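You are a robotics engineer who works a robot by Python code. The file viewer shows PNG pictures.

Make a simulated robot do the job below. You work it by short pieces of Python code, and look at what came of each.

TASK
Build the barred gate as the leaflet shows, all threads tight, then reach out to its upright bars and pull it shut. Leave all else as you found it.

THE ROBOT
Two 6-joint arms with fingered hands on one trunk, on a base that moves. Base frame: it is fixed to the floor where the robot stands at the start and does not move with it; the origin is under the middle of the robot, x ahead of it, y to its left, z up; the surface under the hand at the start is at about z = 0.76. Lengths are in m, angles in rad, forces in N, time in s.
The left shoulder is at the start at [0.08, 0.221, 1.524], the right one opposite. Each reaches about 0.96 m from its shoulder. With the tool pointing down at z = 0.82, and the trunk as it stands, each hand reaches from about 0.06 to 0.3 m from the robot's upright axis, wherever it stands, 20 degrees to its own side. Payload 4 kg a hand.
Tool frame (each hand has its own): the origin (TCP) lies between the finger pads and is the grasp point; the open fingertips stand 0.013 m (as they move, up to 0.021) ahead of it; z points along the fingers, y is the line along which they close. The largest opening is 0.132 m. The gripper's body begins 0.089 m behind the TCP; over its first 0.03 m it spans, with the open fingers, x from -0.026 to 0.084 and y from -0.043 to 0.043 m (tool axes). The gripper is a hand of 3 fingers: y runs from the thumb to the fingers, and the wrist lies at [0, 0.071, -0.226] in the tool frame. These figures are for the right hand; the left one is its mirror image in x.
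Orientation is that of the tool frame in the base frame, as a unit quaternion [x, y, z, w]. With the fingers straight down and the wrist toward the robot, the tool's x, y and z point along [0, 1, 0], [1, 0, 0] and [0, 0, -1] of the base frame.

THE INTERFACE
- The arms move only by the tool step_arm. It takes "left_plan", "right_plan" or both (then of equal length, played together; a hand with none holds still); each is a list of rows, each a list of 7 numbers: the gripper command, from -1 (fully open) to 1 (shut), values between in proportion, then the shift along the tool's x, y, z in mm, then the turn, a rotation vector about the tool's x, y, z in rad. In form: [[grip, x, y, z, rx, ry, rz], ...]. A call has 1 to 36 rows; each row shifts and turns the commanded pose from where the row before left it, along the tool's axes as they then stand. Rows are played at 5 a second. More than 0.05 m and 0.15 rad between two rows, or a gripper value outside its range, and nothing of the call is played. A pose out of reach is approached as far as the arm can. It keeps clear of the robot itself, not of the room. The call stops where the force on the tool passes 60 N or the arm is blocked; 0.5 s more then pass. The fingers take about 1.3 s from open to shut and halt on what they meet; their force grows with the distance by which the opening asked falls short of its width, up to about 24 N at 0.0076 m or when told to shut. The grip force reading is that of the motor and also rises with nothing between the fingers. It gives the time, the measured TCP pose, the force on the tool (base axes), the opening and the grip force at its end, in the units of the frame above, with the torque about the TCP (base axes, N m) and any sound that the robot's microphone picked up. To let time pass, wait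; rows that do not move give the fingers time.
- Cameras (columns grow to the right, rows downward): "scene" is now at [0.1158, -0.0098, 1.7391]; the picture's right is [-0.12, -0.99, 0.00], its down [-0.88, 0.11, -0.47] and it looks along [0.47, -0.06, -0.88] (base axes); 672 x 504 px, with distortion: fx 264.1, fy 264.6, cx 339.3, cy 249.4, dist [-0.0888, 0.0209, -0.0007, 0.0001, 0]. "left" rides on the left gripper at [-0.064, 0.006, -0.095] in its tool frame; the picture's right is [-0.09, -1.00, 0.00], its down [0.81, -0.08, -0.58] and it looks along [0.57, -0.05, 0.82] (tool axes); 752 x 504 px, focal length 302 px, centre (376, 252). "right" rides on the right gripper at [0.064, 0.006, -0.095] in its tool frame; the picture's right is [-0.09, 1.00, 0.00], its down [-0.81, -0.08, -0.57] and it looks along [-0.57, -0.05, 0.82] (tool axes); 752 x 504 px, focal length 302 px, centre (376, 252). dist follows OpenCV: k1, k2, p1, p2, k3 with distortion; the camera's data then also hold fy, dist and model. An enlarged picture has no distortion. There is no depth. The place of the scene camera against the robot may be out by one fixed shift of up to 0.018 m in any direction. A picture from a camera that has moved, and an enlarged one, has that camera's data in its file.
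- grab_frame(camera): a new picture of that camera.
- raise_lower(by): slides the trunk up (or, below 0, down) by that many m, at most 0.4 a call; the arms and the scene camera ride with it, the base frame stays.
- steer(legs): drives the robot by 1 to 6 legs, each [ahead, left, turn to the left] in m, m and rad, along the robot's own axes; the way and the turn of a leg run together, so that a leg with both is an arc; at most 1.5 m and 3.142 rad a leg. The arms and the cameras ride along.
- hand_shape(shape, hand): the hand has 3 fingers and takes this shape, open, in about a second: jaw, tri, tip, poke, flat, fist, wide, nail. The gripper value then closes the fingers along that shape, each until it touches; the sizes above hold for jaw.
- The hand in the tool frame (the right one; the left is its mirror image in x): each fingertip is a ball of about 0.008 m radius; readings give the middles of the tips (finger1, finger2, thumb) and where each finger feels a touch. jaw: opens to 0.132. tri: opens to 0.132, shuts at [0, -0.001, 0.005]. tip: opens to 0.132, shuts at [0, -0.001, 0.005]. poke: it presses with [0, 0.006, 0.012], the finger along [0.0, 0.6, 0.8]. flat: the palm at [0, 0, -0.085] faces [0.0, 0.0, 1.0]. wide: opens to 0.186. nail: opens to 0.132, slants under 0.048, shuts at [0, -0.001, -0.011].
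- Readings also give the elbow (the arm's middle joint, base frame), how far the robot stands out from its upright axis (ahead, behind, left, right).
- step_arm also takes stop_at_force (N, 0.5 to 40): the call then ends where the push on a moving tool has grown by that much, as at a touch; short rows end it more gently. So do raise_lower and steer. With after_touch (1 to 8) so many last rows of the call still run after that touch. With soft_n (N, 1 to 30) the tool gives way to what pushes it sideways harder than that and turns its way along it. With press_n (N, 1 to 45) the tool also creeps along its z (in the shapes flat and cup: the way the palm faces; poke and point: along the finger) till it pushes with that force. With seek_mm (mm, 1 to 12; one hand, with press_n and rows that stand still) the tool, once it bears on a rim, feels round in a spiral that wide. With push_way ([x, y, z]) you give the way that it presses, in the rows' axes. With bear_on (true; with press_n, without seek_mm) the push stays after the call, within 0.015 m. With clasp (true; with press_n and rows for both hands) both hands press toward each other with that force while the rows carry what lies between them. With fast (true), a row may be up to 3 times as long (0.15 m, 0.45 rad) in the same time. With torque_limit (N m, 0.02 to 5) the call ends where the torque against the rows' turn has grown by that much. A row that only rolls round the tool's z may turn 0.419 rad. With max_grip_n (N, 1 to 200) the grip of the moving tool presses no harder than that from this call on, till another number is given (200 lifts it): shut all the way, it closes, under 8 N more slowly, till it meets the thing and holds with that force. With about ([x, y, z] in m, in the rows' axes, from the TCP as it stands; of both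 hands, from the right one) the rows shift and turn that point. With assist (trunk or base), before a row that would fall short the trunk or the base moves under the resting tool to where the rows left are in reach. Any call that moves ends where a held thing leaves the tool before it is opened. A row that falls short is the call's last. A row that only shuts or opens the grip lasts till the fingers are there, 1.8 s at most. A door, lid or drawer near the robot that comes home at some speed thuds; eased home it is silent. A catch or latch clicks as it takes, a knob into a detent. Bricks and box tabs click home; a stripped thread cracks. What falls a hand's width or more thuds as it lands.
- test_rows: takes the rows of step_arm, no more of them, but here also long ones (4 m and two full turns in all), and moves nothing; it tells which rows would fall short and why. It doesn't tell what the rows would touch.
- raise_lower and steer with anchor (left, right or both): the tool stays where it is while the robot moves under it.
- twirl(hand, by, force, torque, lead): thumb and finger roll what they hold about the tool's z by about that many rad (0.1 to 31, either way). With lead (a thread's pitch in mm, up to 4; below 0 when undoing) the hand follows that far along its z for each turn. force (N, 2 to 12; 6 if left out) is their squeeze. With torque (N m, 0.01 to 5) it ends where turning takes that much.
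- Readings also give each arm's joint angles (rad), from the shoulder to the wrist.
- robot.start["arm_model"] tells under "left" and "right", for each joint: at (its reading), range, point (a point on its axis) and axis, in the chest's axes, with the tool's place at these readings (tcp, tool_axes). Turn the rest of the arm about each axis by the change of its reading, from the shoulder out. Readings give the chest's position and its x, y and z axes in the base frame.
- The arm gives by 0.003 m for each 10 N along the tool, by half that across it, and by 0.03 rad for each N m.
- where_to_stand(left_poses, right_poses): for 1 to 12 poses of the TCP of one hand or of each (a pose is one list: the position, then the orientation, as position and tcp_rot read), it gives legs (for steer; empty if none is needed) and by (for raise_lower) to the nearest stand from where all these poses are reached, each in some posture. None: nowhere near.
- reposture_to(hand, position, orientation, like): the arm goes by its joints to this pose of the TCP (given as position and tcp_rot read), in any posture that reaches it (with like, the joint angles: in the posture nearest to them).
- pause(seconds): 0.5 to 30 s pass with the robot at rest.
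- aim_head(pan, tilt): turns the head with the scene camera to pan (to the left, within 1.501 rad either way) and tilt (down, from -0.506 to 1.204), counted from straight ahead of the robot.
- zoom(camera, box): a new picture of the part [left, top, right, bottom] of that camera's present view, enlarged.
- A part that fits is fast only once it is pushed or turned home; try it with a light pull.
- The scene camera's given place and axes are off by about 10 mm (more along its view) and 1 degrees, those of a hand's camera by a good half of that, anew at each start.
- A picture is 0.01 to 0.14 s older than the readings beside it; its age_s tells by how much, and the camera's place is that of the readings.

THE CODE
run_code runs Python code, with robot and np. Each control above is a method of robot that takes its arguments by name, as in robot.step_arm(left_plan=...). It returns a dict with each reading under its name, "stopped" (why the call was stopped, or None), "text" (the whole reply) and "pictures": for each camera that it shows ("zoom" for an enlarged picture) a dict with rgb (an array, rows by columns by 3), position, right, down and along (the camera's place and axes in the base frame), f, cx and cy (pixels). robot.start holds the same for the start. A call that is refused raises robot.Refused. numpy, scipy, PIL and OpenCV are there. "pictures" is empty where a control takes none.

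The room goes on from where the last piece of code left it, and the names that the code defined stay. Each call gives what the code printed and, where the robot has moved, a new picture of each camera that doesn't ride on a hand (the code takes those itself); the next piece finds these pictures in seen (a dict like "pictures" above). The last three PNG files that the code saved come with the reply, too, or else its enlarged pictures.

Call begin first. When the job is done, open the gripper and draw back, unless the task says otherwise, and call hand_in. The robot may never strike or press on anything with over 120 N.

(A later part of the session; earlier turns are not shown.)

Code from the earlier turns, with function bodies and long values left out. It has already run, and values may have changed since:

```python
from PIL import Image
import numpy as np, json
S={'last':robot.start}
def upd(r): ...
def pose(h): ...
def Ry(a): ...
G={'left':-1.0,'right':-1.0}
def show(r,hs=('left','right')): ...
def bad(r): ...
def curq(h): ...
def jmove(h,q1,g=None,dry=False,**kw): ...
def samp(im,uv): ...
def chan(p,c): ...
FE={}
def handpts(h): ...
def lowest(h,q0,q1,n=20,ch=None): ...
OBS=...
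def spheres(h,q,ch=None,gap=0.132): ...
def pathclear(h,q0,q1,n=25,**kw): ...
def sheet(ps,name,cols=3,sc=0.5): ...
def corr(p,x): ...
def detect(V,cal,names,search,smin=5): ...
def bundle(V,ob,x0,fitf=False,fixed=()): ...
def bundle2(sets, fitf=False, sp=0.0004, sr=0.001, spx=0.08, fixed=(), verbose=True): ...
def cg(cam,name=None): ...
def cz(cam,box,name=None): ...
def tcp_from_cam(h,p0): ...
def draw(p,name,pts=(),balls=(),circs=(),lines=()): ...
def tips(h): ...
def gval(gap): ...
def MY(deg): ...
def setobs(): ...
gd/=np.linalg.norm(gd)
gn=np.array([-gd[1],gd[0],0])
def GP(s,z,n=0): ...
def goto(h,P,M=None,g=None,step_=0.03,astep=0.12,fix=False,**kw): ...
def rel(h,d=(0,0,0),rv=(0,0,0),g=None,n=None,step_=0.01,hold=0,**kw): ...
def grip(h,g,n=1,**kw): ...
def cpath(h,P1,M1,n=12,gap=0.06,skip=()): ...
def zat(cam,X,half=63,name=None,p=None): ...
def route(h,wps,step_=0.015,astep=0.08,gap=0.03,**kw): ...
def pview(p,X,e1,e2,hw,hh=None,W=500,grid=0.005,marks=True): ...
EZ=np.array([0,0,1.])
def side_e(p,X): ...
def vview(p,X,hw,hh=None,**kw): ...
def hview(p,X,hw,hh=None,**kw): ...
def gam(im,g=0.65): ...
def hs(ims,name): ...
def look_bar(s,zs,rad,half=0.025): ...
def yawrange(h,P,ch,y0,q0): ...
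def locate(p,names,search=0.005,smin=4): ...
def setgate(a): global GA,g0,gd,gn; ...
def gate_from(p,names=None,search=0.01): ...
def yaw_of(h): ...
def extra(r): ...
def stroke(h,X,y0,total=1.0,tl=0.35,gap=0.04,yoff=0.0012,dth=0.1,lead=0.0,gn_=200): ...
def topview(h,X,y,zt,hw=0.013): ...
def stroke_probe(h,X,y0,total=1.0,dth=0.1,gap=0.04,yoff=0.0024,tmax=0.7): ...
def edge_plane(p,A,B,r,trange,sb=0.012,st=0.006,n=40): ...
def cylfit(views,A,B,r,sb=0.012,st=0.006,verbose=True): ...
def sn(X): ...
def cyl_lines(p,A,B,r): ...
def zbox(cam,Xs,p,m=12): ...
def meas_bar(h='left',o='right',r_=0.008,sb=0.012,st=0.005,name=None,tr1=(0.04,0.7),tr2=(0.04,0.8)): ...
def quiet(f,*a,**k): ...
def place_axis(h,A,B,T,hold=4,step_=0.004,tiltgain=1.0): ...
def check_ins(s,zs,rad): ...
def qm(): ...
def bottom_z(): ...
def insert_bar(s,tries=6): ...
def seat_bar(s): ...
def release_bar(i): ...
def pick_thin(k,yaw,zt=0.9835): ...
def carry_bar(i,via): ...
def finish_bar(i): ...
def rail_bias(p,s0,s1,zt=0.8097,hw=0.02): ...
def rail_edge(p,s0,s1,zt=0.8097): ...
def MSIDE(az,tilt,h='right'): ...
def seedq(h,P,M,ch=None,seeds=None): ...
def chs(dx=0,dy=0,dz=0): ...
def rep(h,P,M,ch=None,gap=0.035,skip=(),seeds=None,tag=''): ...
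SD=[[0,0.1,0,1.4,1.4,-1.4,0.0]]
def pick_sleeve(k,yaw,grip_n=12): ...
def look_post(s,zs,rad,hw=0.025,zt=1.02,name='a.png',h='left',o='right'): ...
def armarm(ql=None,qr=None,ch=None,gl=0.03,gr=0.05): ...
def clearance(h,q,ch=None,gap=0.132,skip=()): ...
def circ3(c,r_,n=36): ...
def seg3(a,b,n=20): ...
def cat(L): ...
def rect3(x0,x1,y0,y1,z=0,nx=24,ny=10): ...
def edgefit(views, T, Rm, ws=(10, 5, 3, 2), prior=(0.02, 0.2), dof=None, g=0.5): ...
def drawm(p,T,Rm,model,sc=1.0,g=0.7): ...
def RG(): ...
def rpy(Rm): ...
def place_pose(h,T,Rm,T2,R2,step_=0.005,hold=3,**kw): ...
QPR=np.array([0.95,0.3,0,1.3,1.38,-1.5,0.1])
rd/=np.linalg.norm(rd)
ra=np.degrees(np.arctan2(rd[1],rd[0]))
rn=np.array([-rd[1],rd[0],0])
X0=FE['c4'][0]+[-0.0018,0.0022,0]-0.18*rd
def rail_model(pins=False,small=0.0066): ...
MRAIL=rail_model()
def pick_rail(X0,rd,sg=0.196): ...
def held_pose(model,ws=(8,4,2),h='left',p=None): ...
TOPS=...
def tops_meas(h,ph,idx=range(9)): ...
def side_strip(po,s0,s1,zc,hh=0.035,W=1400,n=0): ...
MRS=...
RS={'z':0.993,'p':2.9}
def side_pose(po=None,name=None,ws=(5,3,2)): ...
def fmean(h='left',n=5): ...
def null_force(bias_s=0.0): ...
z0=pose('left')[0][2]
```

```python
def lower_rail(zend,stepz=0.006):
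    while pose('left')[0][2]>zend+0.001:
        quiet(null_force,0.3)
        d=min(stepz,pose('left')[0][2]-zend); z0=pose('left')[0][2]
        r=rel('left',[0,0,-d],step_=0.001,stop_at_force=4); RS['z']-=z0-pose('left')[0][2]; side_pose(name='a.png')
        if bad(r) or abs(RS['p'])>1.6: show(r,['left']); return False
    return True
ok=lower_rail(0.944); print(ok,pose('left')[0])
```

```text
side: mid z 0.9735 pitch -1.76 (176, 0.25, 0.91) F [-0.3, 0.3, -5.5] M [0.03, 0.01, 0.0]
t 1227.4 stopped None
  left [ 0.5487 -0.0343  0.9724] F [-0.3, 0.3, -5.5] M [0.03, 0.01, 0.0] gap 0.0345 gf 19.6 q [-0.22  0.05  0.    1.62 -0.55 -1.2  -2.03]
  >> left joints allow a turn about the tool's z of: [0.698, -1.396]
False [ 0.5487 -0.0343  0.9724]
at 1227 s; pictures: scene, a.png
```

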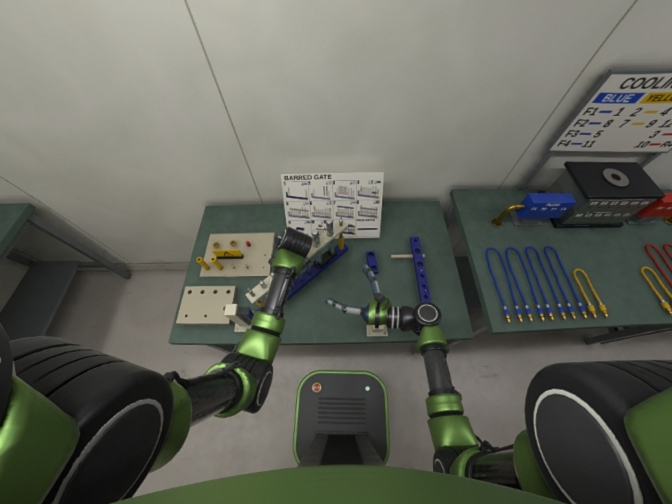

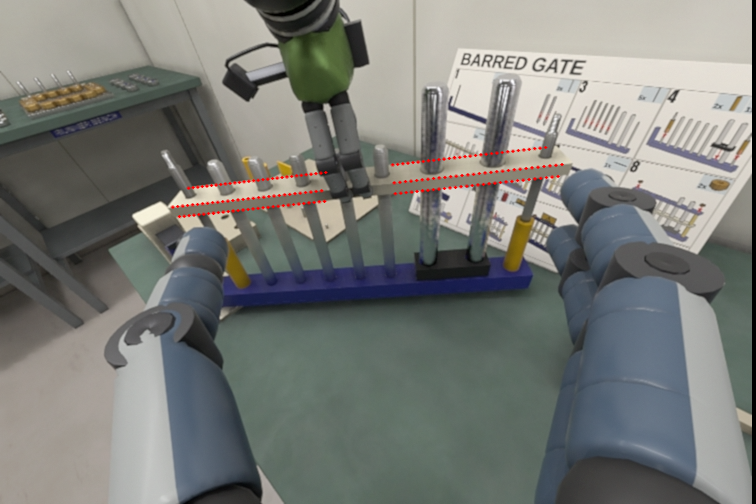

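```python
def hand_tilt(): return rpy(pose('left')[1]@np.diag([1,-1,-1.]))[1]
def lower_rail(zend,stepz=0.006,maxn=12):
    for it in range(maxn):
        if abs(RS['p'])>0.6:
            a=np.radians(RS['p'])*0.9; rel('left',[0,0,0],-a*gn,n=4,hold=1); RS['p']*=0.4
        if pose('left')[0][2]<zend+0.001: return True
        quiet(null_force,-0.3)
        d=min(stepz,pose('left')[0][2]-zend); z0=pose('left')[0][2]
        r=rel('left',[0,0,-d],step_=0.001,stop_at_force=4); RS['z']-=z0-pose('left')[0][2]; side_pose(name='a.png'); print('    hand tilt',round(hand_tilt(),1))
        if bad(r) or abs(hand_tilt())>11: show(r,['left']); return False
    return False
ok=lower_rail(0.942); side_pose(name='a.png'); print(ok,pose('left')[0],hand_tilt())
```

```text
side: mid z 0.9689 pitch -1.11 (177, 0.16, 0.94) F [-1.4, -0.6, -5.3] M [-0.03, 0.01, 0.02]
    hand tilt -6.0
side: mid z 0.9628 pitch 0.9 (174, 0.21, 0.91) F [-2.0, -1.4, -5.2] M [-0.04, 0.04, 0.0]
    hand tilt -4.6
side: mid z 0.9566 pitch 0.25 (177, 0.23, 0.92) F [-1.1, -0.9, -6.4] M [0.0, 0.02, -0.04]
    hand tilt -5.6
side: mid z 0.9504 pitch 0.26 (174, 0.3, 0.89) F [-0.6, -0.3, -5.1] M [0.01, -0.01, 0.0]
    hand tilt -5.6
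side: mid z 0.9437 pitch 0.22 (176, 0.2, 0.85) F [0.4, -0.2, -5.4] M [0.02, -0.01, -0.02]
    hand tilt -5.6
side: mid z 0.9415 pitch 0.16 (174, 0.19, 0.85) F [0.0, -0.3, -5.4] M [-0.01, 0.0, 0.01]
    hand tilt -5.6
side: mid z 0.9415 pitch 0.18 (176, 0.3, 0.84) F [0.0, -0.3, -5.4] M [-0.01, 0.0, 0.01]
True [ 0.5471 -0.0369  0.9415] -5.617604944023438
at 1252 s; pictures: scene, a.png
```

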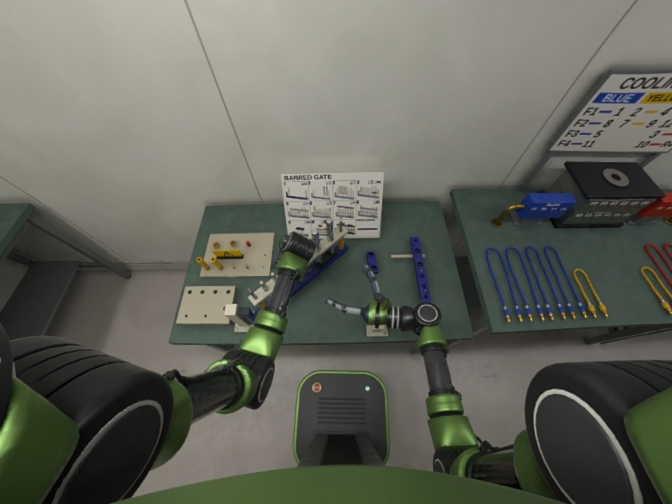

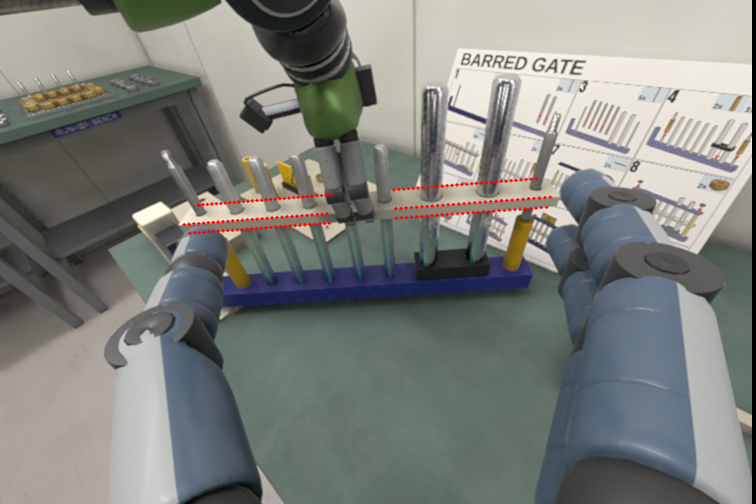

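```python
ok=lower_rail(0.9285); print(ok,pose('left')[0])
r=grip('left',gval(0.056)); print(extra(r))
r=rel('left',[0,0,0.11],step_=0.012,stop_at_force=4); show(r,['left'])
RS['z']=0.911; RS['p']=0
r=rel('right',[0,0,-0.09],step_=0.02)
po=cg('right'); side_pose(po)
a=side_strip(po,-0.03,0.21,0.9,0.035,1200,n=-0.011); b=side_strip(po,0.19,0.43,0.9,0.035,1200,n=-0.011)
Image.fromarray(np.vstack([a,b])).save('a.png')
```

```text
side: mid z 0.9362 pitch 0.3 (175, 0.2, 0.87) F [-0.2, -0.8, -5.4] M [0.0, 0.0, 0.02]
    hand tilt -5.6
side: mid z 0.9307 pitch 0.57 (172, 0.22, 0.83) F [-0.3, -0.4, -5.5] M [-0.01, 0.03, 0.02]
    hand tilt -5.6
side: mid z 0.9284 pitch 0.34 (172, 0.17, 0.87) F [0.8, -0.7, -5.2] M [0.02, 0.02, -0.01]
    hand tilt -5.6
side: mid z 0.9273 pitch 0.36 (171, 0.22, 0.85) F [0.2, -0.5, -4.9] M [0.04, 0.03, 0.0]
    hand tilt -5.6
True [ 0.5475 -0.0346  0.9282]
[]
t 1268.5 stopped None
  left [ 0.5468 -0.0355  1.0364] F [0.7, 1.2, 0.1] M [0.02, 0.02, 0.02] gap 0.0556 gf 0.0 q [-0.23  0.08  0.    1.77 -0.54 -1.38 -2.13]
  >> left joints allow a turn about the tool's z of: [0.698, -1.047]
side: mid z 0.9099 pitch -0.16 (178, 0.2, 0.91) F [-0.8, -0.2, 0.3] M [0.03, -0.01, 0.05]
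at 1271 s; pictures: scene, a.png
```

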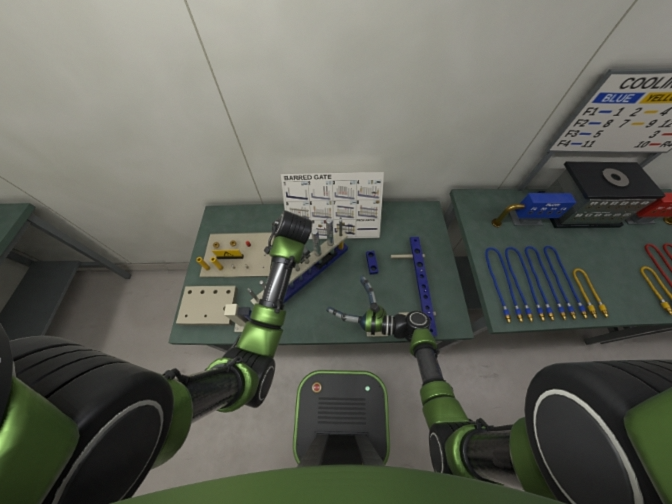

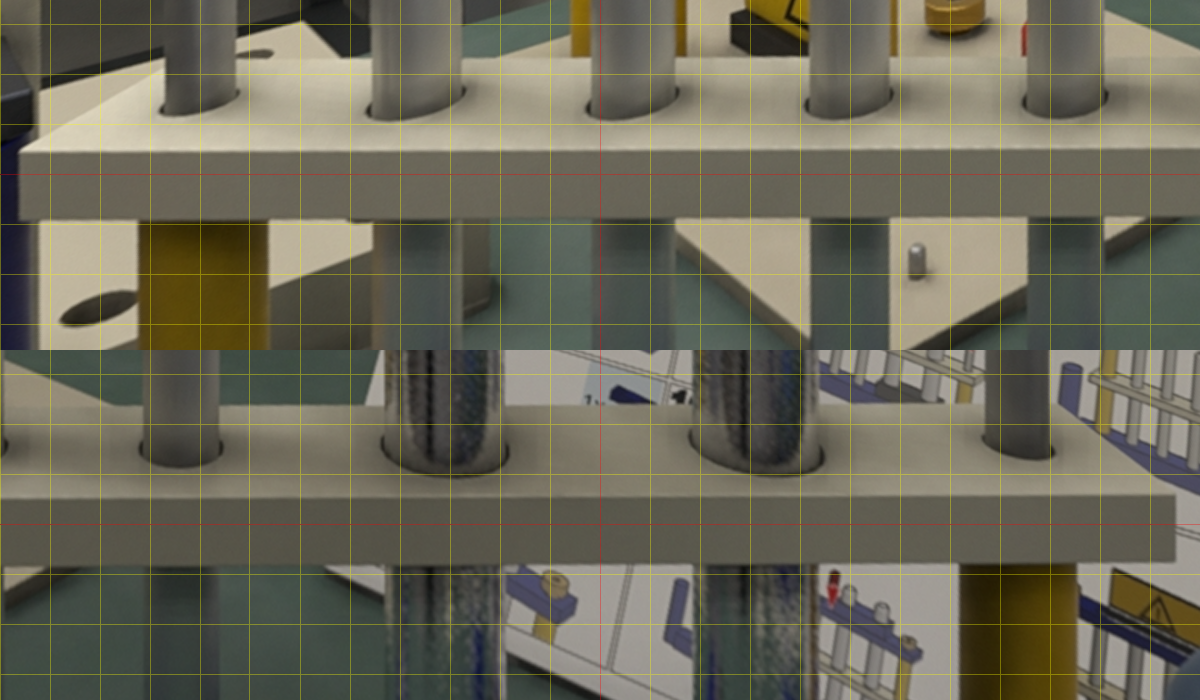

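```python
OBS['mid']=(GP(-0.01,0.903),GP(0.41,0.903),0.021)
r=rel('right',[0,0,0.06],step_=0.02)
def fetch_sleeve(k,yaw,dz):
    X=FE[k][0]
    r=route('left',[([0.56,0.12,1.1],-128),([X[0],X[1],1.06],yaw)],step_=0.03,astep=0.12,gap=0.04)
    r=upd(robot.raise_lower(by=dz,anchor='both'))
    r=route('left',[([X[0],X[1],0.90],yaw)],step_=0.02,gap=0.04)
    if r is None: return False
    if not pick_sleeve(k,yaw): return False
    r=route('left',[([0.58,0.28,1.06],-125)],gap=0.02,step_=0.025)
    r=upd(robot.raise_lower(by=-dz,anchor='both')); return True
ok=fetch_sleeve('s2',-115,-0.13)
if ok:
    r=route('left',[([0.5,0.18,1.12],-132),(GP(-0.001,1.107,0.001),-135.5)],gap=0.02); show(r)
    zo,zh=look_post(0,1.03,0.011)
```

```text
off [0.4053 0.2886 0.    ] 13.2 7.1
(np.float64(0.0), (np.float64(0.014557949125462355), 's3', 5), array([ 0.4902,  0.5118,  0.    ,  0.9665, -0.4925, -0.947 , -2.3223]))
grip 0.0114 9.0 [0.2, 0.4, 0.3]
t 1299.7 stopped None
  left [0.41   0.1034 1.1068] F [0.3, -1.0, -0.4] M [0.0, -0.01, 0.01] gap 0.0123 gf 11.6 q [ 0.12 -0.2   0.    2.28 -0.4  -1.5  -2.59]
  right [ 0.4175 -0.2103  1.0354] F [0.2, 0.5, 0.3] M [0.0, -0.01, 0.0] gap 0.1311 gf 0.0 q [-0.02 -0.35  0.    1.62  1.5  -1.43 -0.2 ]
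  >> left joints allow a turn about the tool's z of: [0.349, -0.873]
e obs (s,n) 0.7929421940246738 0.6092968709384095 e hold 0.04571162141984342 -0.9989546774840034
at 1300 s; pictures: scene, a.png
```

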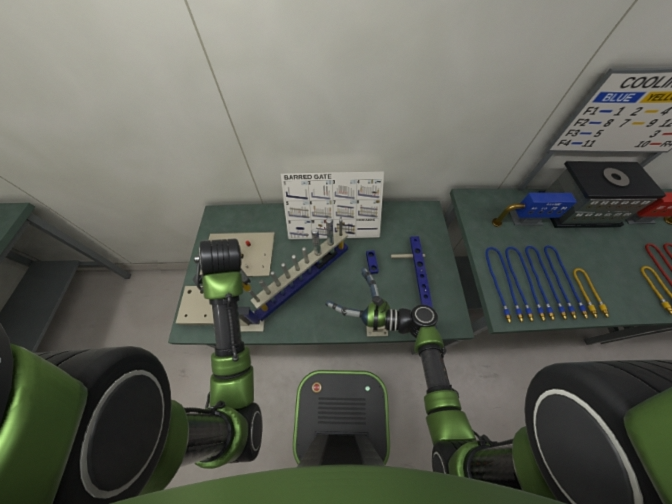

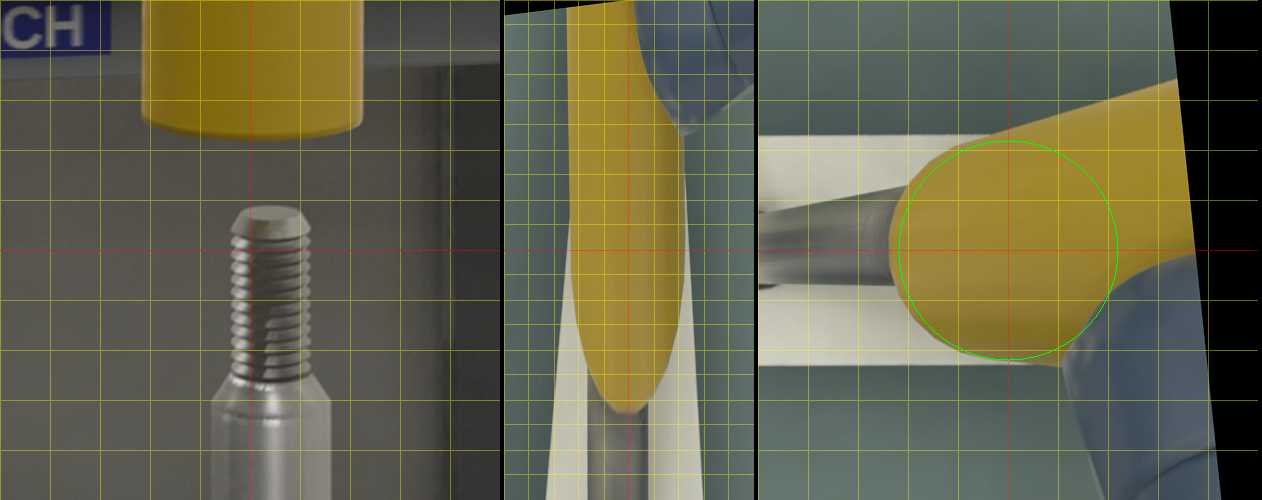

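```python
def drop_sleeve(ds,dn,zend=0.984):
    r=rel('left',ds*gd+dn*gn+[0,0,-0.003],n=2,hold=2)
    r=rel('left',[0,0,-0.035],step_=0.002,stop_at_force=3)
    if bad(r): show(r,['left']); return False
    r=rel('left',[0,0,zend+0.012-pose('left')[0][2]],step_=0.005,stop_at_force=4)
    if bad(r): show(r,['left']); return False
    r=rel('left',[0,0,-0.012],step_=0.0015,stop_at_force=3); print(pose('left')[0],r['left_force'],r['stopped'] is not None)
    r=grip('left',gval(0.028)); print(extra(r)); r=rel('left',[0,0,0.09],step_=0.012,stop_at_force=4); return not bad(r)
ok=drop_sleeve(0.0008,0.002)
if ok: ok=fetch_sleeve('s3',-110,-0.15)
if ok:
    r=route('left',[([0.6,0.2,1.12],-130),([0.66,0.05,1.17],-145),(GP(0.4,1.17,0.02),-160),(GP(0.3995,1.107,0.001),-160)],step_=0.025,gap=0.02); show(r)
    zo,zh=look_post(0.4,1.03,0.011)
```

```text
[0.4125 0.106  0.9843] [-3.1, -1.5, 0.2] False
[]
off [-0.601  -1.0994  0.    ] 13.1 7.3
(np.float64(0.0), (np.float64(0.034212659044081016), 'sign', 0), array([ 0.5711,  0.618 ,  0.    ,  0.847 , -0.5008, -0.9381, -2.3075]))
grip 0.0121 9.5 [-0.1, 0.4, -0.4]
t 1348.3 stopped None
  left [ 0.6903 -0.1826  1.1059] F [-0.3, 0.4, -0.1] M [0.0, -0.02, -0.02] gap 0.0127 gf 11.8 q [-0.4   0.6   0.    1.22 -0.47 -1.3  -2.39]
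  right [ 0.4147 -0.2115  1.0354] F [0.9, 0.5, -0.3] M [0.01, 0.01, 0.04] gap 0.1311 gf 0.0 q [-0.02 -0.35  0.    1.62  1.5  -1.43 -0.21]
  >> left joints allow a turn about the tool's z of: [0.524, -1.396]
e obs (s,n) 0.8763398285749429 -0.4816933722330417 e hold -0.3349203998869774 -0.9422464251667644
at 1348 s; pictures: scene, a.png
```

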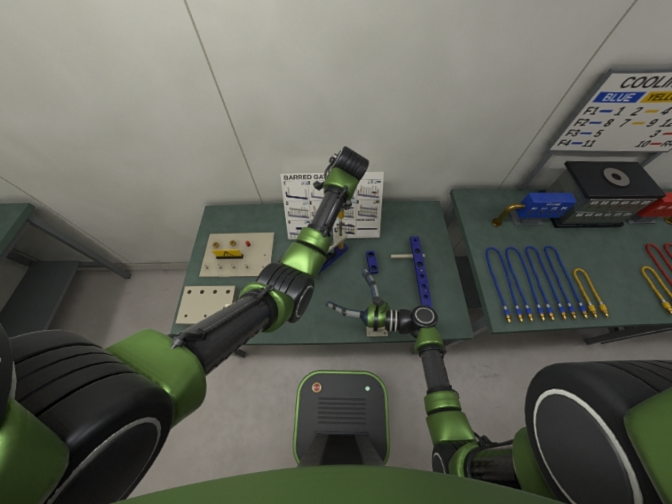

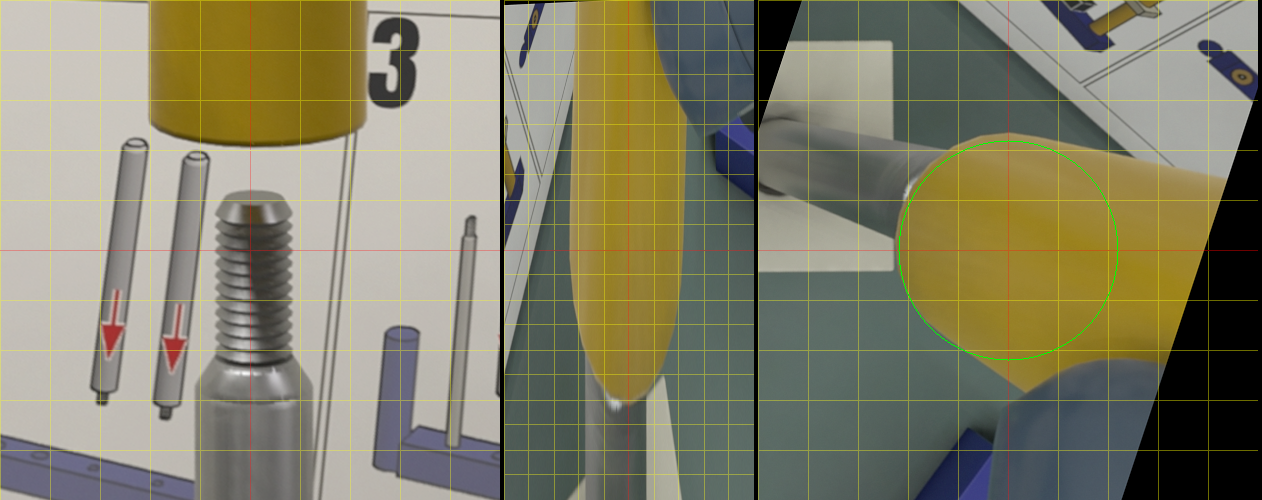

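```python
ok=drop_sleeve(0.0006,0.002,zend=0.992)
r=rel('left',[0,0,0.04],step_=0.02)
po=cg('right'); a=side_strip(po,-0.04,0.44,0.96,0.115,1300); Image.fromarray(a).save('a.png')
```

```text
[ 0.6916 -0.1809  0.9915] [1.5, -1.7, 1.3] False
[]
at 1365 s; pictures: scene, a.png
```

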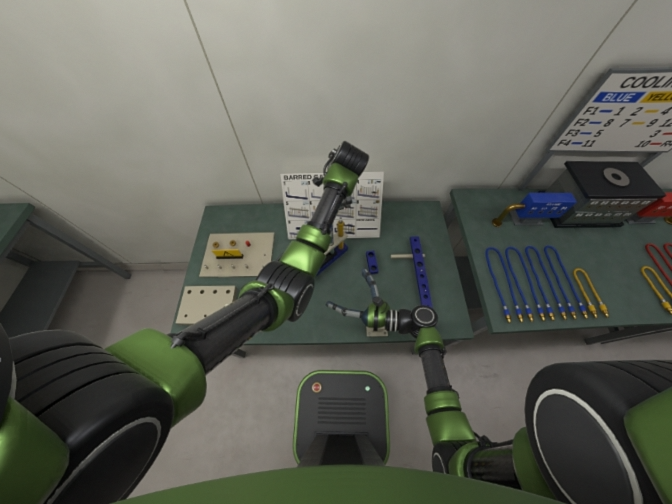

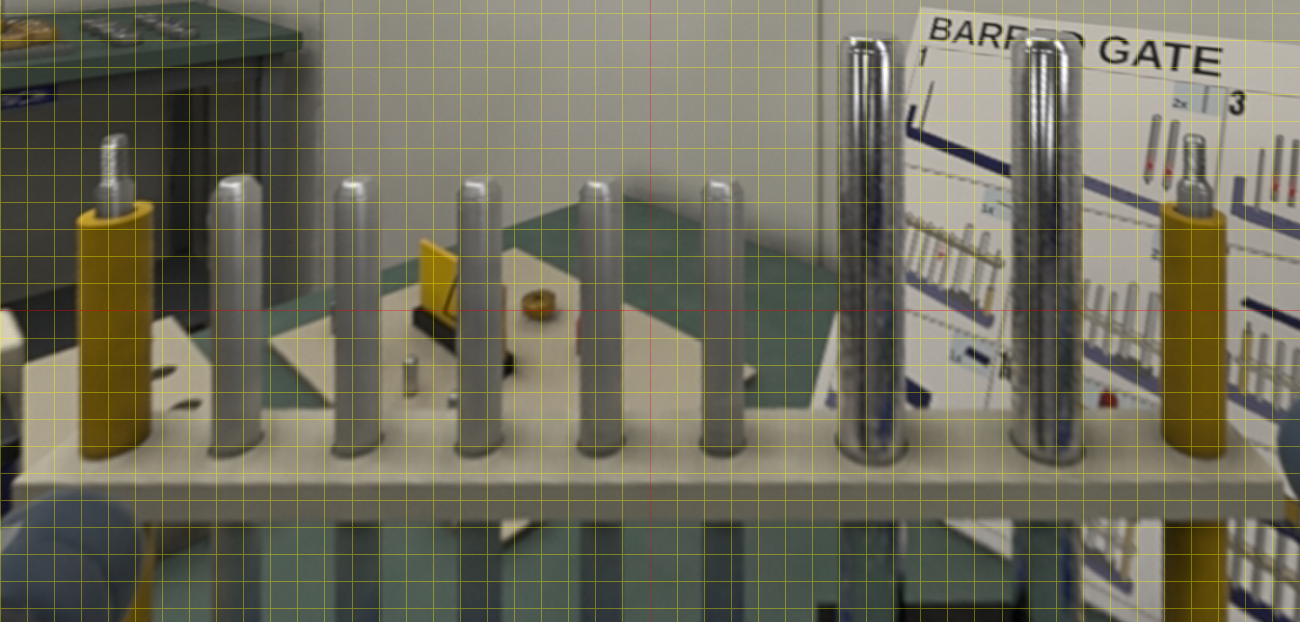

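```python
OBS['sl1']=(GP(0,0.81),GP(0,0.99),0.011); OBS['sl2']=(GP(0.4,0.81),GP(0.4,0.99),0.011)
print(pathclear('right',curq('right'),QPR,gap=0.132)); r=jmove('right',QPR,g=gval(0.05))
r=route('left',[([0.55,-0.05,1.2],-135)],step_=0.035,astep=0.12,gap=0.044)
r=upd(robot.steer(legs=[[0,-0.37,0]])); print(r['robot x, y, heading'],r['stopped'])
X0=X0-0.08*rn; Xc=X0+0.196*rd
r=route('left',[([Xc[0],Xc[1],1.08],-120),([Xc[0],Xc[1],0.96],ra-90)],step_=0.03,astep=0.12,gap=0.05)
r=upd(robot.raise_lower(by=-0.11)); r=grip('left',gval(0.05)); show(r)
p=cg('left'); Rr=np.array([rd,rn,EZ]).T; T,Rm,st=edgefit([(p,MRAIL)],X0,Rr,ws=(10,6,3,2),dof=[1,1,1,0,0,1]); print(T,X0,np.degrees(np.arctan2(Rm[1,0],Rm[0,0])),st)
hs([drawm(p,T,Rm,MRAIL,g=0.8)],'a.png')
```

```text
(np.float64(0.16641723403255287), 'B6', 2)
path n 19 min [ 0.4139 -0.7864  1.0357] max [ 0.6266 -0.2116  1.1524]
[0.0106, -0.5756, 0.008] None
t 1381.4 stopped None
  left [ 0.5423 -0.5233  0.8492] F [0.0, -0.2, 0.1] M [0.02, 0.01, 0.0] gap 0.0501 gf 0.0 q [-0.48  0.38  0.    1.14 -0.62 -1.86 -1.12]
  right [ 0.6071 -1.1574  1.0395] F [0.2, -0.4, 0.5] M [-0.01, -0.02, 0.01] gap 0.0504 gf 0.0 q [ 0.95  0.3   0.    1.31  1.38 -1.5   0.1 ]
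  >> left joints allow a turn about the tool's z of: [1.745, -0.349]
[ 0.3476 -0.5341  0.7881] [ 0.347  -0.5335  0.7877] 2.666301334782631 (226, 0.24, 0.93)
at 1381 s; pictures: scene, a.png
```

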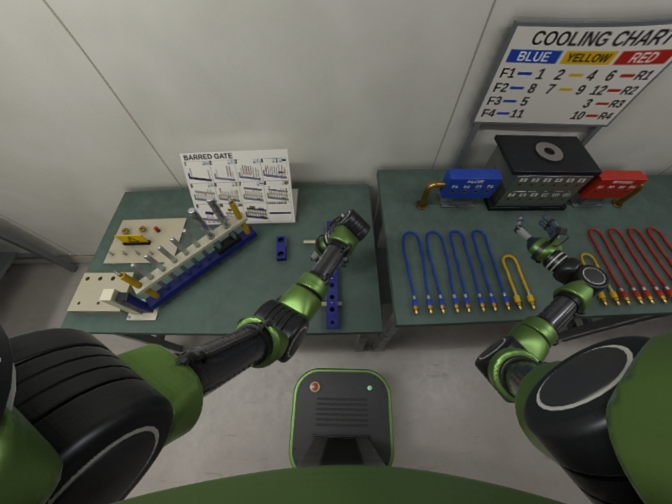

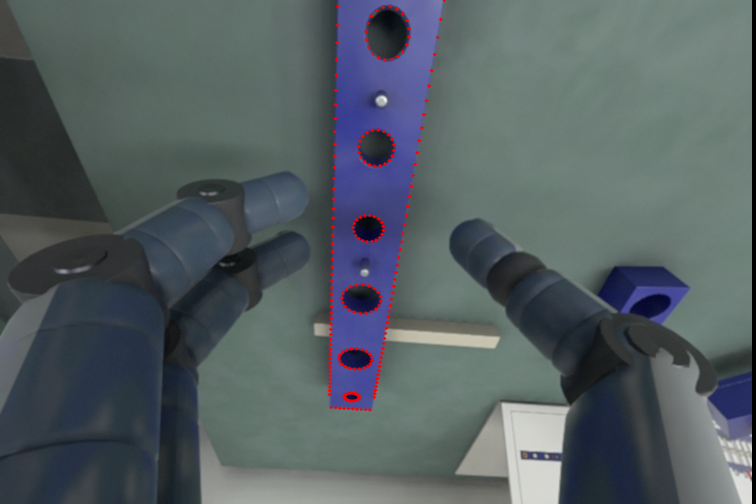

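```python
del OBS['top']
r=pick_rail(T,Rm[:,0],sg=0.195)
T,Rm,p=held_pose(MRAIL,ws=(12,6,3,2))
r=upd(robot.raise_lower(by=0.11))
r=route('left',[([0.54,-0.523,0.99],-100),([0.54,-0.50,1.125],-135.5)],step_=0.012,astep=0.05,gap=0.04); show(r,['left'])
T,Rm,p=held_pose(MRAIL)
if abs(rpy(Rm)[1])<2.0:
    r=upd(robot.steer(legs=[[0.0,0.372,0]])); print(r['robot x, y, heading'],r['stopped'])
    T,Rm,ph=held_pose(MRAIL)
    MS=MSIDE(44.5,8); Pob=GP(0.23,1.055,-0.22); q=rep('right',Pob,MS,gap=0.132,seeds=SD)
    OBS['held']=(T-0.02*Rm[:,0],T+0.42*Rm[:,0],0.022); c=pathclear('right',curq('right'),q,gap=0.132); del OBS['held']; print(c)
    if c[0]>0.02: r=jmove('right',q,g=-1)
    o1=tops_meas('left',ph,[3,4,5,6,7]); hs([draw(ph,None,circs=[(GP(s_,z_),r_) for s_,z_,r_ in TOPS])],'a.png')
```

```text
t 1388.3 stopped None
  left [ 0.5433 -0.5267  0.7868] F [-0.1, 0.8, -0.3] M [-0.04, 0.0, 0.02] gap 0.0361 gf 19.9 q [-0.49  0.46  0.    0.84 -0.59 -1.67 -0.98]
  >> left joints allow a turn about the tool's z of: [1.745, -4.189]
[[-0.0129, 0.0251, 0.0048], [0.0115, 0.024, 0.0049], [-0.0002, -0.0251, 0.0026]]
t 1392.0 stopped None
  left [ 0.5429 -0.5256  0.8175] F [-0.3, -0.3, -5.9] M [-0.01, 0.02, 0.01] gap 0.0361 gf 20.0 q [-0.49  0.41  0.    1.01 -0.6  -1.77 -1.05]
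  >> left joints allow a turn about the tool's z of: [1.745, -4.189]
held: s,n [ 410.2537 -491.0984] z 0.8209 rpy [ 0.1761  0.0732 48.2437] (216, 0.25, 0.85) in hand [ 0.1932 -0.3385  0.0565]
t 1398.9 stopped None
  left [ 0.5372 -0.5003  1.1269] F [0.3, -0.2, -5.2] M [-0.01, -0.03, 0.02] gap 0.0352 gf 20.2 q [-0.46  0.24  0.    1.84 -0.67 -1.76 -2.15]
  >> left joints allow a turn about the tool's z of: [0.873, -0.349]
held: s,n [ 323.5911 -330.0656] z 1.1337 rpy [-0.5896  1.6563 -0.0604] (216, 0.18, 0.91) in hand [-0.5006 -1.4451  0.0708]
[-0.0, -0.2038, 0.008] None
held: s,n [ 57.4929 -73.1995] z 1.1345 rpy [-0.8812  1.6748  0.1769] (217, 0.24, 0.85) in hand [-1.1075 -1.3322 -0.0104]
    right [ 0.414 -0.215  1.055] [-0.01 -0.37  0.    1.68  1.49 -1.43 -0.16] 0.0 0.191 ('stop', 17)
(np.float64(0.10225058041005042), 'held', 2)
path n 19 min [ 0.414  -0.7873  1.055 ] max [ 0.6261 -0.2151  1.1544]
   4 ds,dn [-1.7  1.2] dia 9.4 9.5 0.68
   5 ds,dn [-1.5  1.3] dia 10.0 8.1 0.74
   6 ds,dn [-2.6  1.1] dia 18.1 6.8 1.8
   7 ds,dn [-2.3  1.4] dia 19.6 6.8 1.27
at 1407 s; pictures: scene, a.png
```

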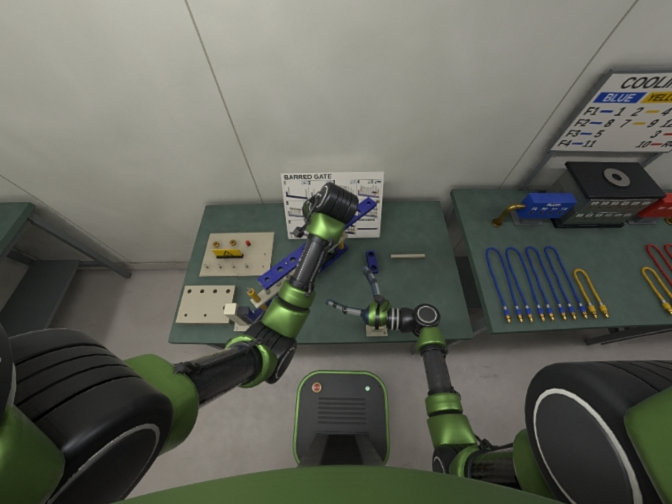

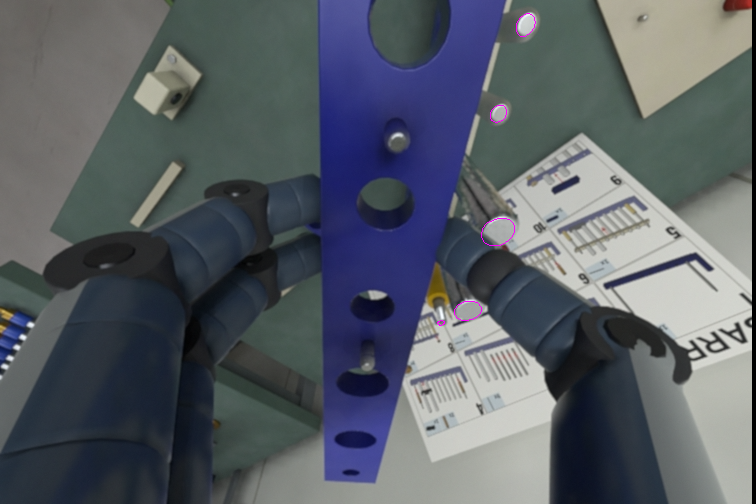

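```python
r=place_pose('left',T,Rm,GP(-0.0012,1.105,0.001),RG(),step_=0.008)
T,Rm,ph=held_pose(MRAIL,ws=(4,2))
r=place_pose('left',T,Rm,GP(-0.0012,1.0825,0.001),RG(),step_=0.004)
T,Rm,ph=held_pose(MRAIL,ws=(4,2)); po=cg('right'); RS.update(z=1.0825,p=0); side_pose(po)
a=side_strip(po,-0.03,0.21,1.05,0.045,1200); b=side_strip(po,0.19,0.43,1.05,0.045,1200)
Image.fromarray(gam(np.vstack([a,b]),0.75)).save('a.png')
```

```text
held: s,n [-2.7952  2.4679] z 1.1038 rpy [-0.3557 -0.0176  0.1256] (217, 0.27, 0.85) in hand [-1.0368 -1.3132 -0.0136]
held: s,n [-1.2701 -1.3833] z 1.0811 rpy [-0.3323 -0.4518  0.1263] (217, 0.25, 0.86) in hand [-1.4023 -1.2135 -0.0191]
side: mid z 1.0828 pitch -0.29 (180, 0.37, 0.94) F [-0.2, 0.1, -5.2] M [-0.04, -0.04, 0.03]
at 1412 s; pictures: scene, a.png
```

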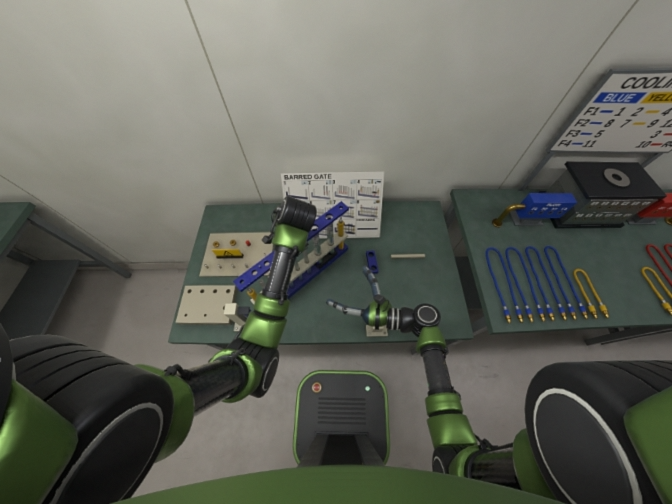

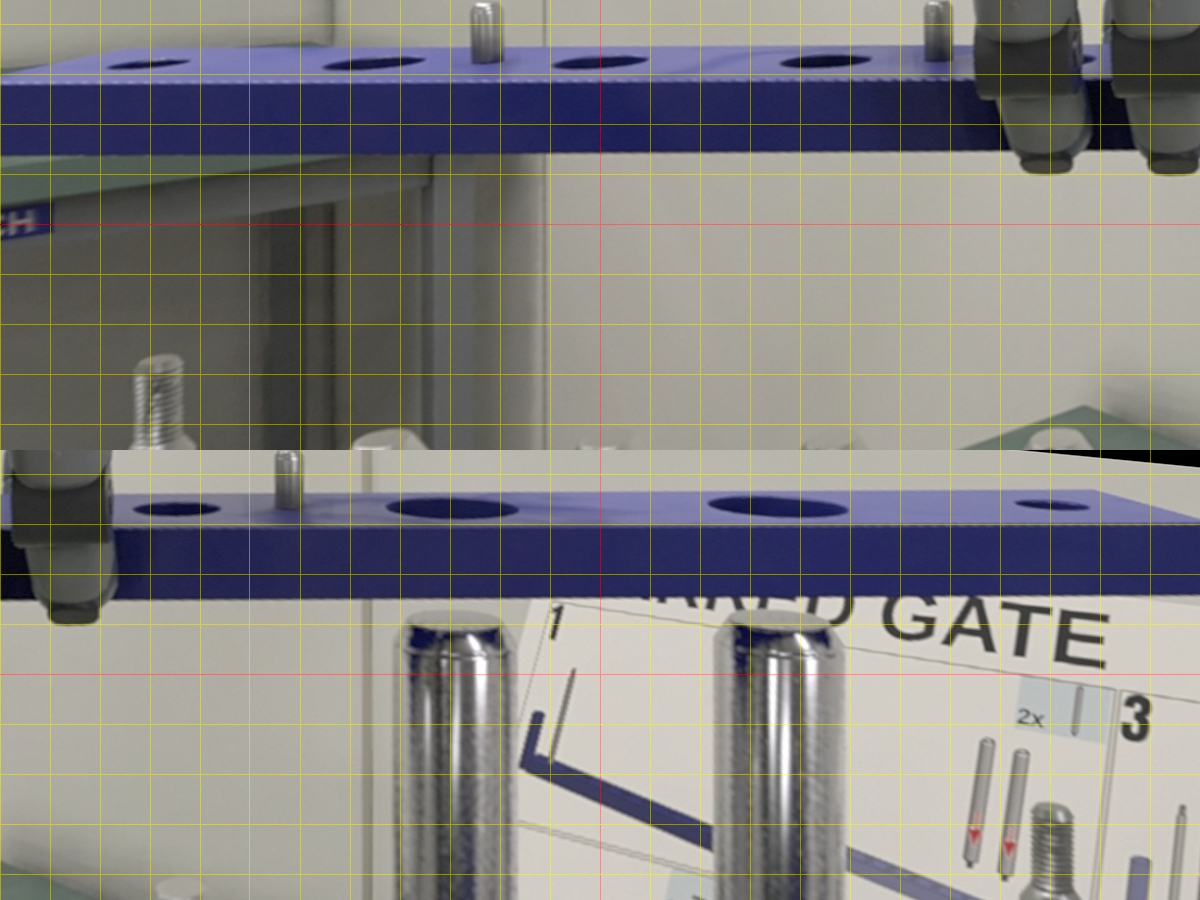

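```python
r=rel('left',0.0005*gd+0.0019*gn,n=1,hold=2)
z0=pose('left')[0][2]; r=rel('left',[0,0,-0.040],step_=0.0015,stop_at_force=4); show(r,['left']); RS['z']-=z0-pose('left')[0][2]
null_force(-0.2); po=cg('right'); side_pose(po); T,Rm,ph=held_pose(MRAIL,ws=(4,2))
a=side_strip(po,-0.03,0.21,1.025,0.035,1200); b=side_strip(po,0.19,0.43,1.025,0.035,1200)
Image.fromarray(gam(np.vstack([a,b]),0.75)).save('a.png')
```

```text
t 1418.7 stopped None
  left [ 0.5485 -0.0369  1.0402] F [-1.1, 0.6, -5.9] M [0.0, -0.04, -0.06] gap 0.035 gf 20.3 q [-0.26  0.12  0.    1.74 -0.59 -1.44 -2.16]
  >> left joints allow a turn about the tool's z of: [0.698, -0.873]
   F s,n,z [ 0.0081 -0.8485 -5.7   ]
side: mid z 1.0431 pitch -0.7 (180, 0.35, 0.88) F [-0.6, -0.6, -5.7] M [-0.01, -0.01, -0.01]
held: s,n [-0.2129  3.7391] z 1.0398 rpy [-1.2741 -0.6357 -0.3053] (212, 0.35, 0.76) in hand [-2.5322 -0.5741  0.2954]
at 1420 s; pictures: scene, a.png
```

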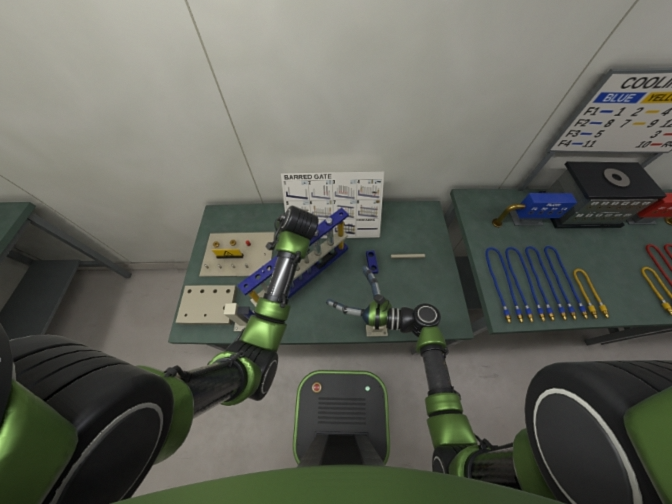

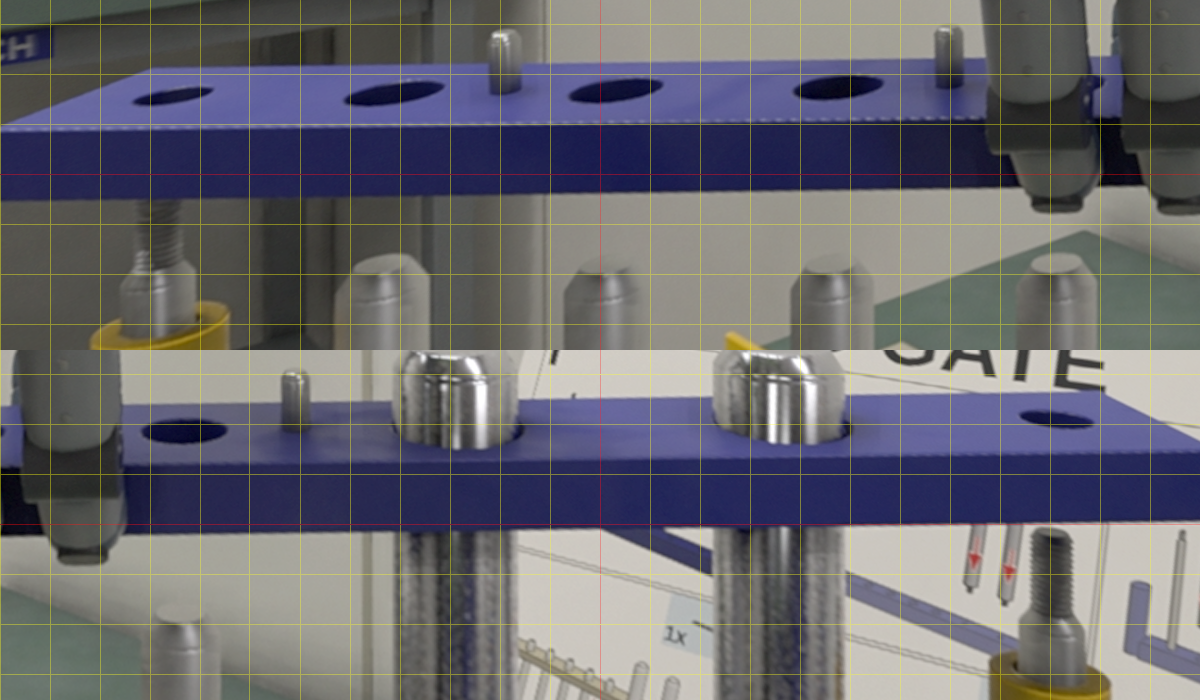

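```python
r=rel('left',-0.0004*gd-0.0011*gn,np.radians(0.33)*EZ+np.radians(0.6)*gn+np.radians(0.8)*gd,n=3,hold=3); print(fmean())
po=cg('right'); RS['p']=-0.2; side_pose(po); T,Rm,ph=held_pose(MRAIL,ws=(4,2))
a=side_strip(po,-0.03,0.21,1.025,0.03,1200); b=side_strip(po,0.19,0.43,1.025,0.03,1200)
Image.fromarray(gam(np.vstack([a,b]),0.75)).save('a.png')
```

```text
[-0.225   1.3414 -5.8   ]
side: mid z 1.0424 pitch 0.32 (179, 0.4, 0.75) F [0.8, 1.1, -5.8] M [-0.01, -0.05, -0.02]
held: s,n [-0.4806  0.8042] z 1.0434 rpy [-0.4209  0.3469  0.2881] (210, 0.27, 0.82) in hand [-2.3688 -1.1509  0.1927]
at 1422 s; pictures: scene, a.png
```

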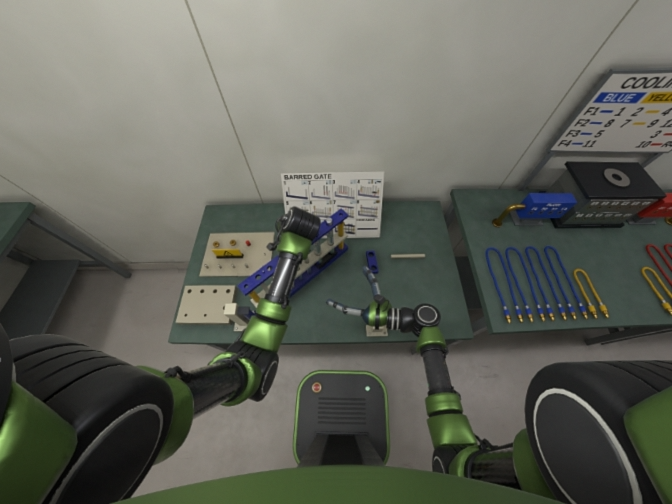

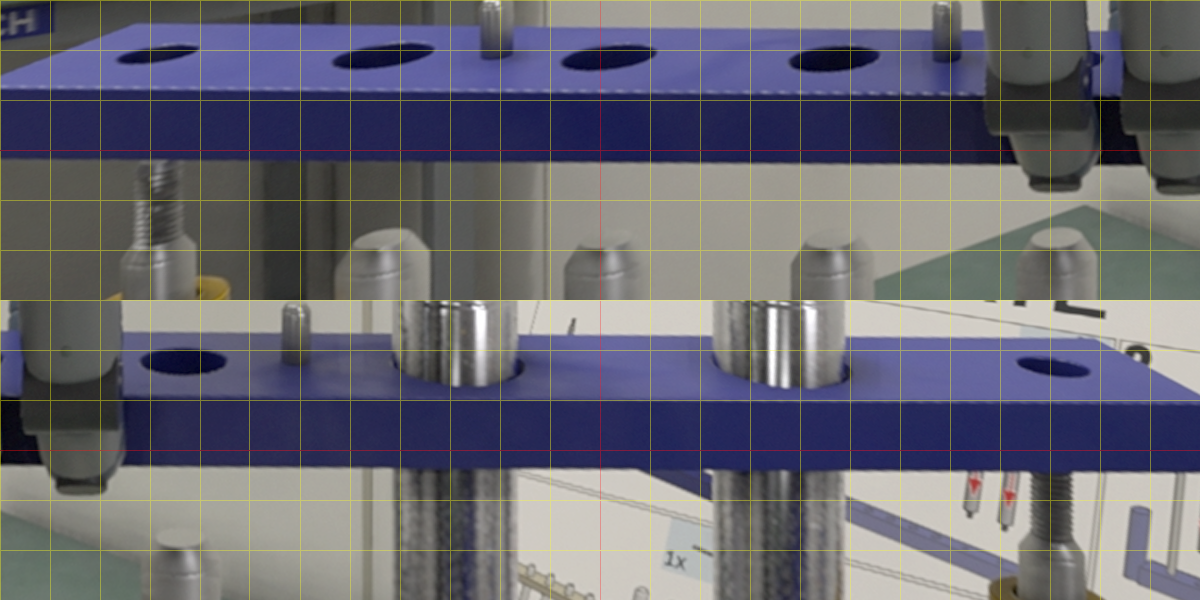

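```python
r=rel('left',-0.0003*gd,n=1)
ok=lower_rail(1.0075,stepz=0.006,maxn=9); print(ok,pose('left')[0]); print(fmean())
po=cg('right'); a=side_strip(po,-0.03,0.21,1.01,0.03,1200); b=side_strip(po,0.19,0.43,1.01,0.03,1200)
Image.fromarray(gam(np.vstack([a,b]),0.75)).save('a.png')
```

```text
side: mid z 1.0376 pitch 0.04 (180, 0.36, 0.83) F [0.2, -0.3, -5.9] M [-0.04, -0.03, -0.02]
    hand tilt -0.8
side: mid z 1.0311 pitch 0.68 (180, 0.36, 0.9) F [0.2, 0.8, -5.4] M [-0.05, -0.02, -0.02]
    hand tilt -0.8
side: mid z 1.0252 pitch -0.78 (180, 0.37, 0.93) F [0.0, 0.3, -5.3] M [0.0, -0.02, -0.01]
    hand tilt -1.4
side: mid z 1.0188 pitch -0.05 (180, 0.39, 0.92) F [-1.1, 0.7, -4.1] M [-0.03, 0.0, 0.0]
    hand tilt -1.0
side: mid z 1.0124 pitch -0.07 (180, 0.38, 0.91) F [-1.5, 0.1, -5.2] M [-0.02, -0.01, 0.04]
    hand tilt -1.0
side: mid z 1.0099 pitch -0.24 (180, 0.43, 0.81) F [0.2, 0.5, -5.7] M [0.04, 0.0, 0.0]
    hand tilt -1.0
side: mid z 1.0088 pitch -0.15 (180, 0.41, 0.84) F [-0.9, 1.3, -6.2] M [-0.03, -0.02, 0.01]
    hand tilt -1.0
True [ 0.5472 -0.0374  1.0069]
[-0.0646 -0.637  -6.5   ]
at 1466 s; pictures: scene, a.png
```

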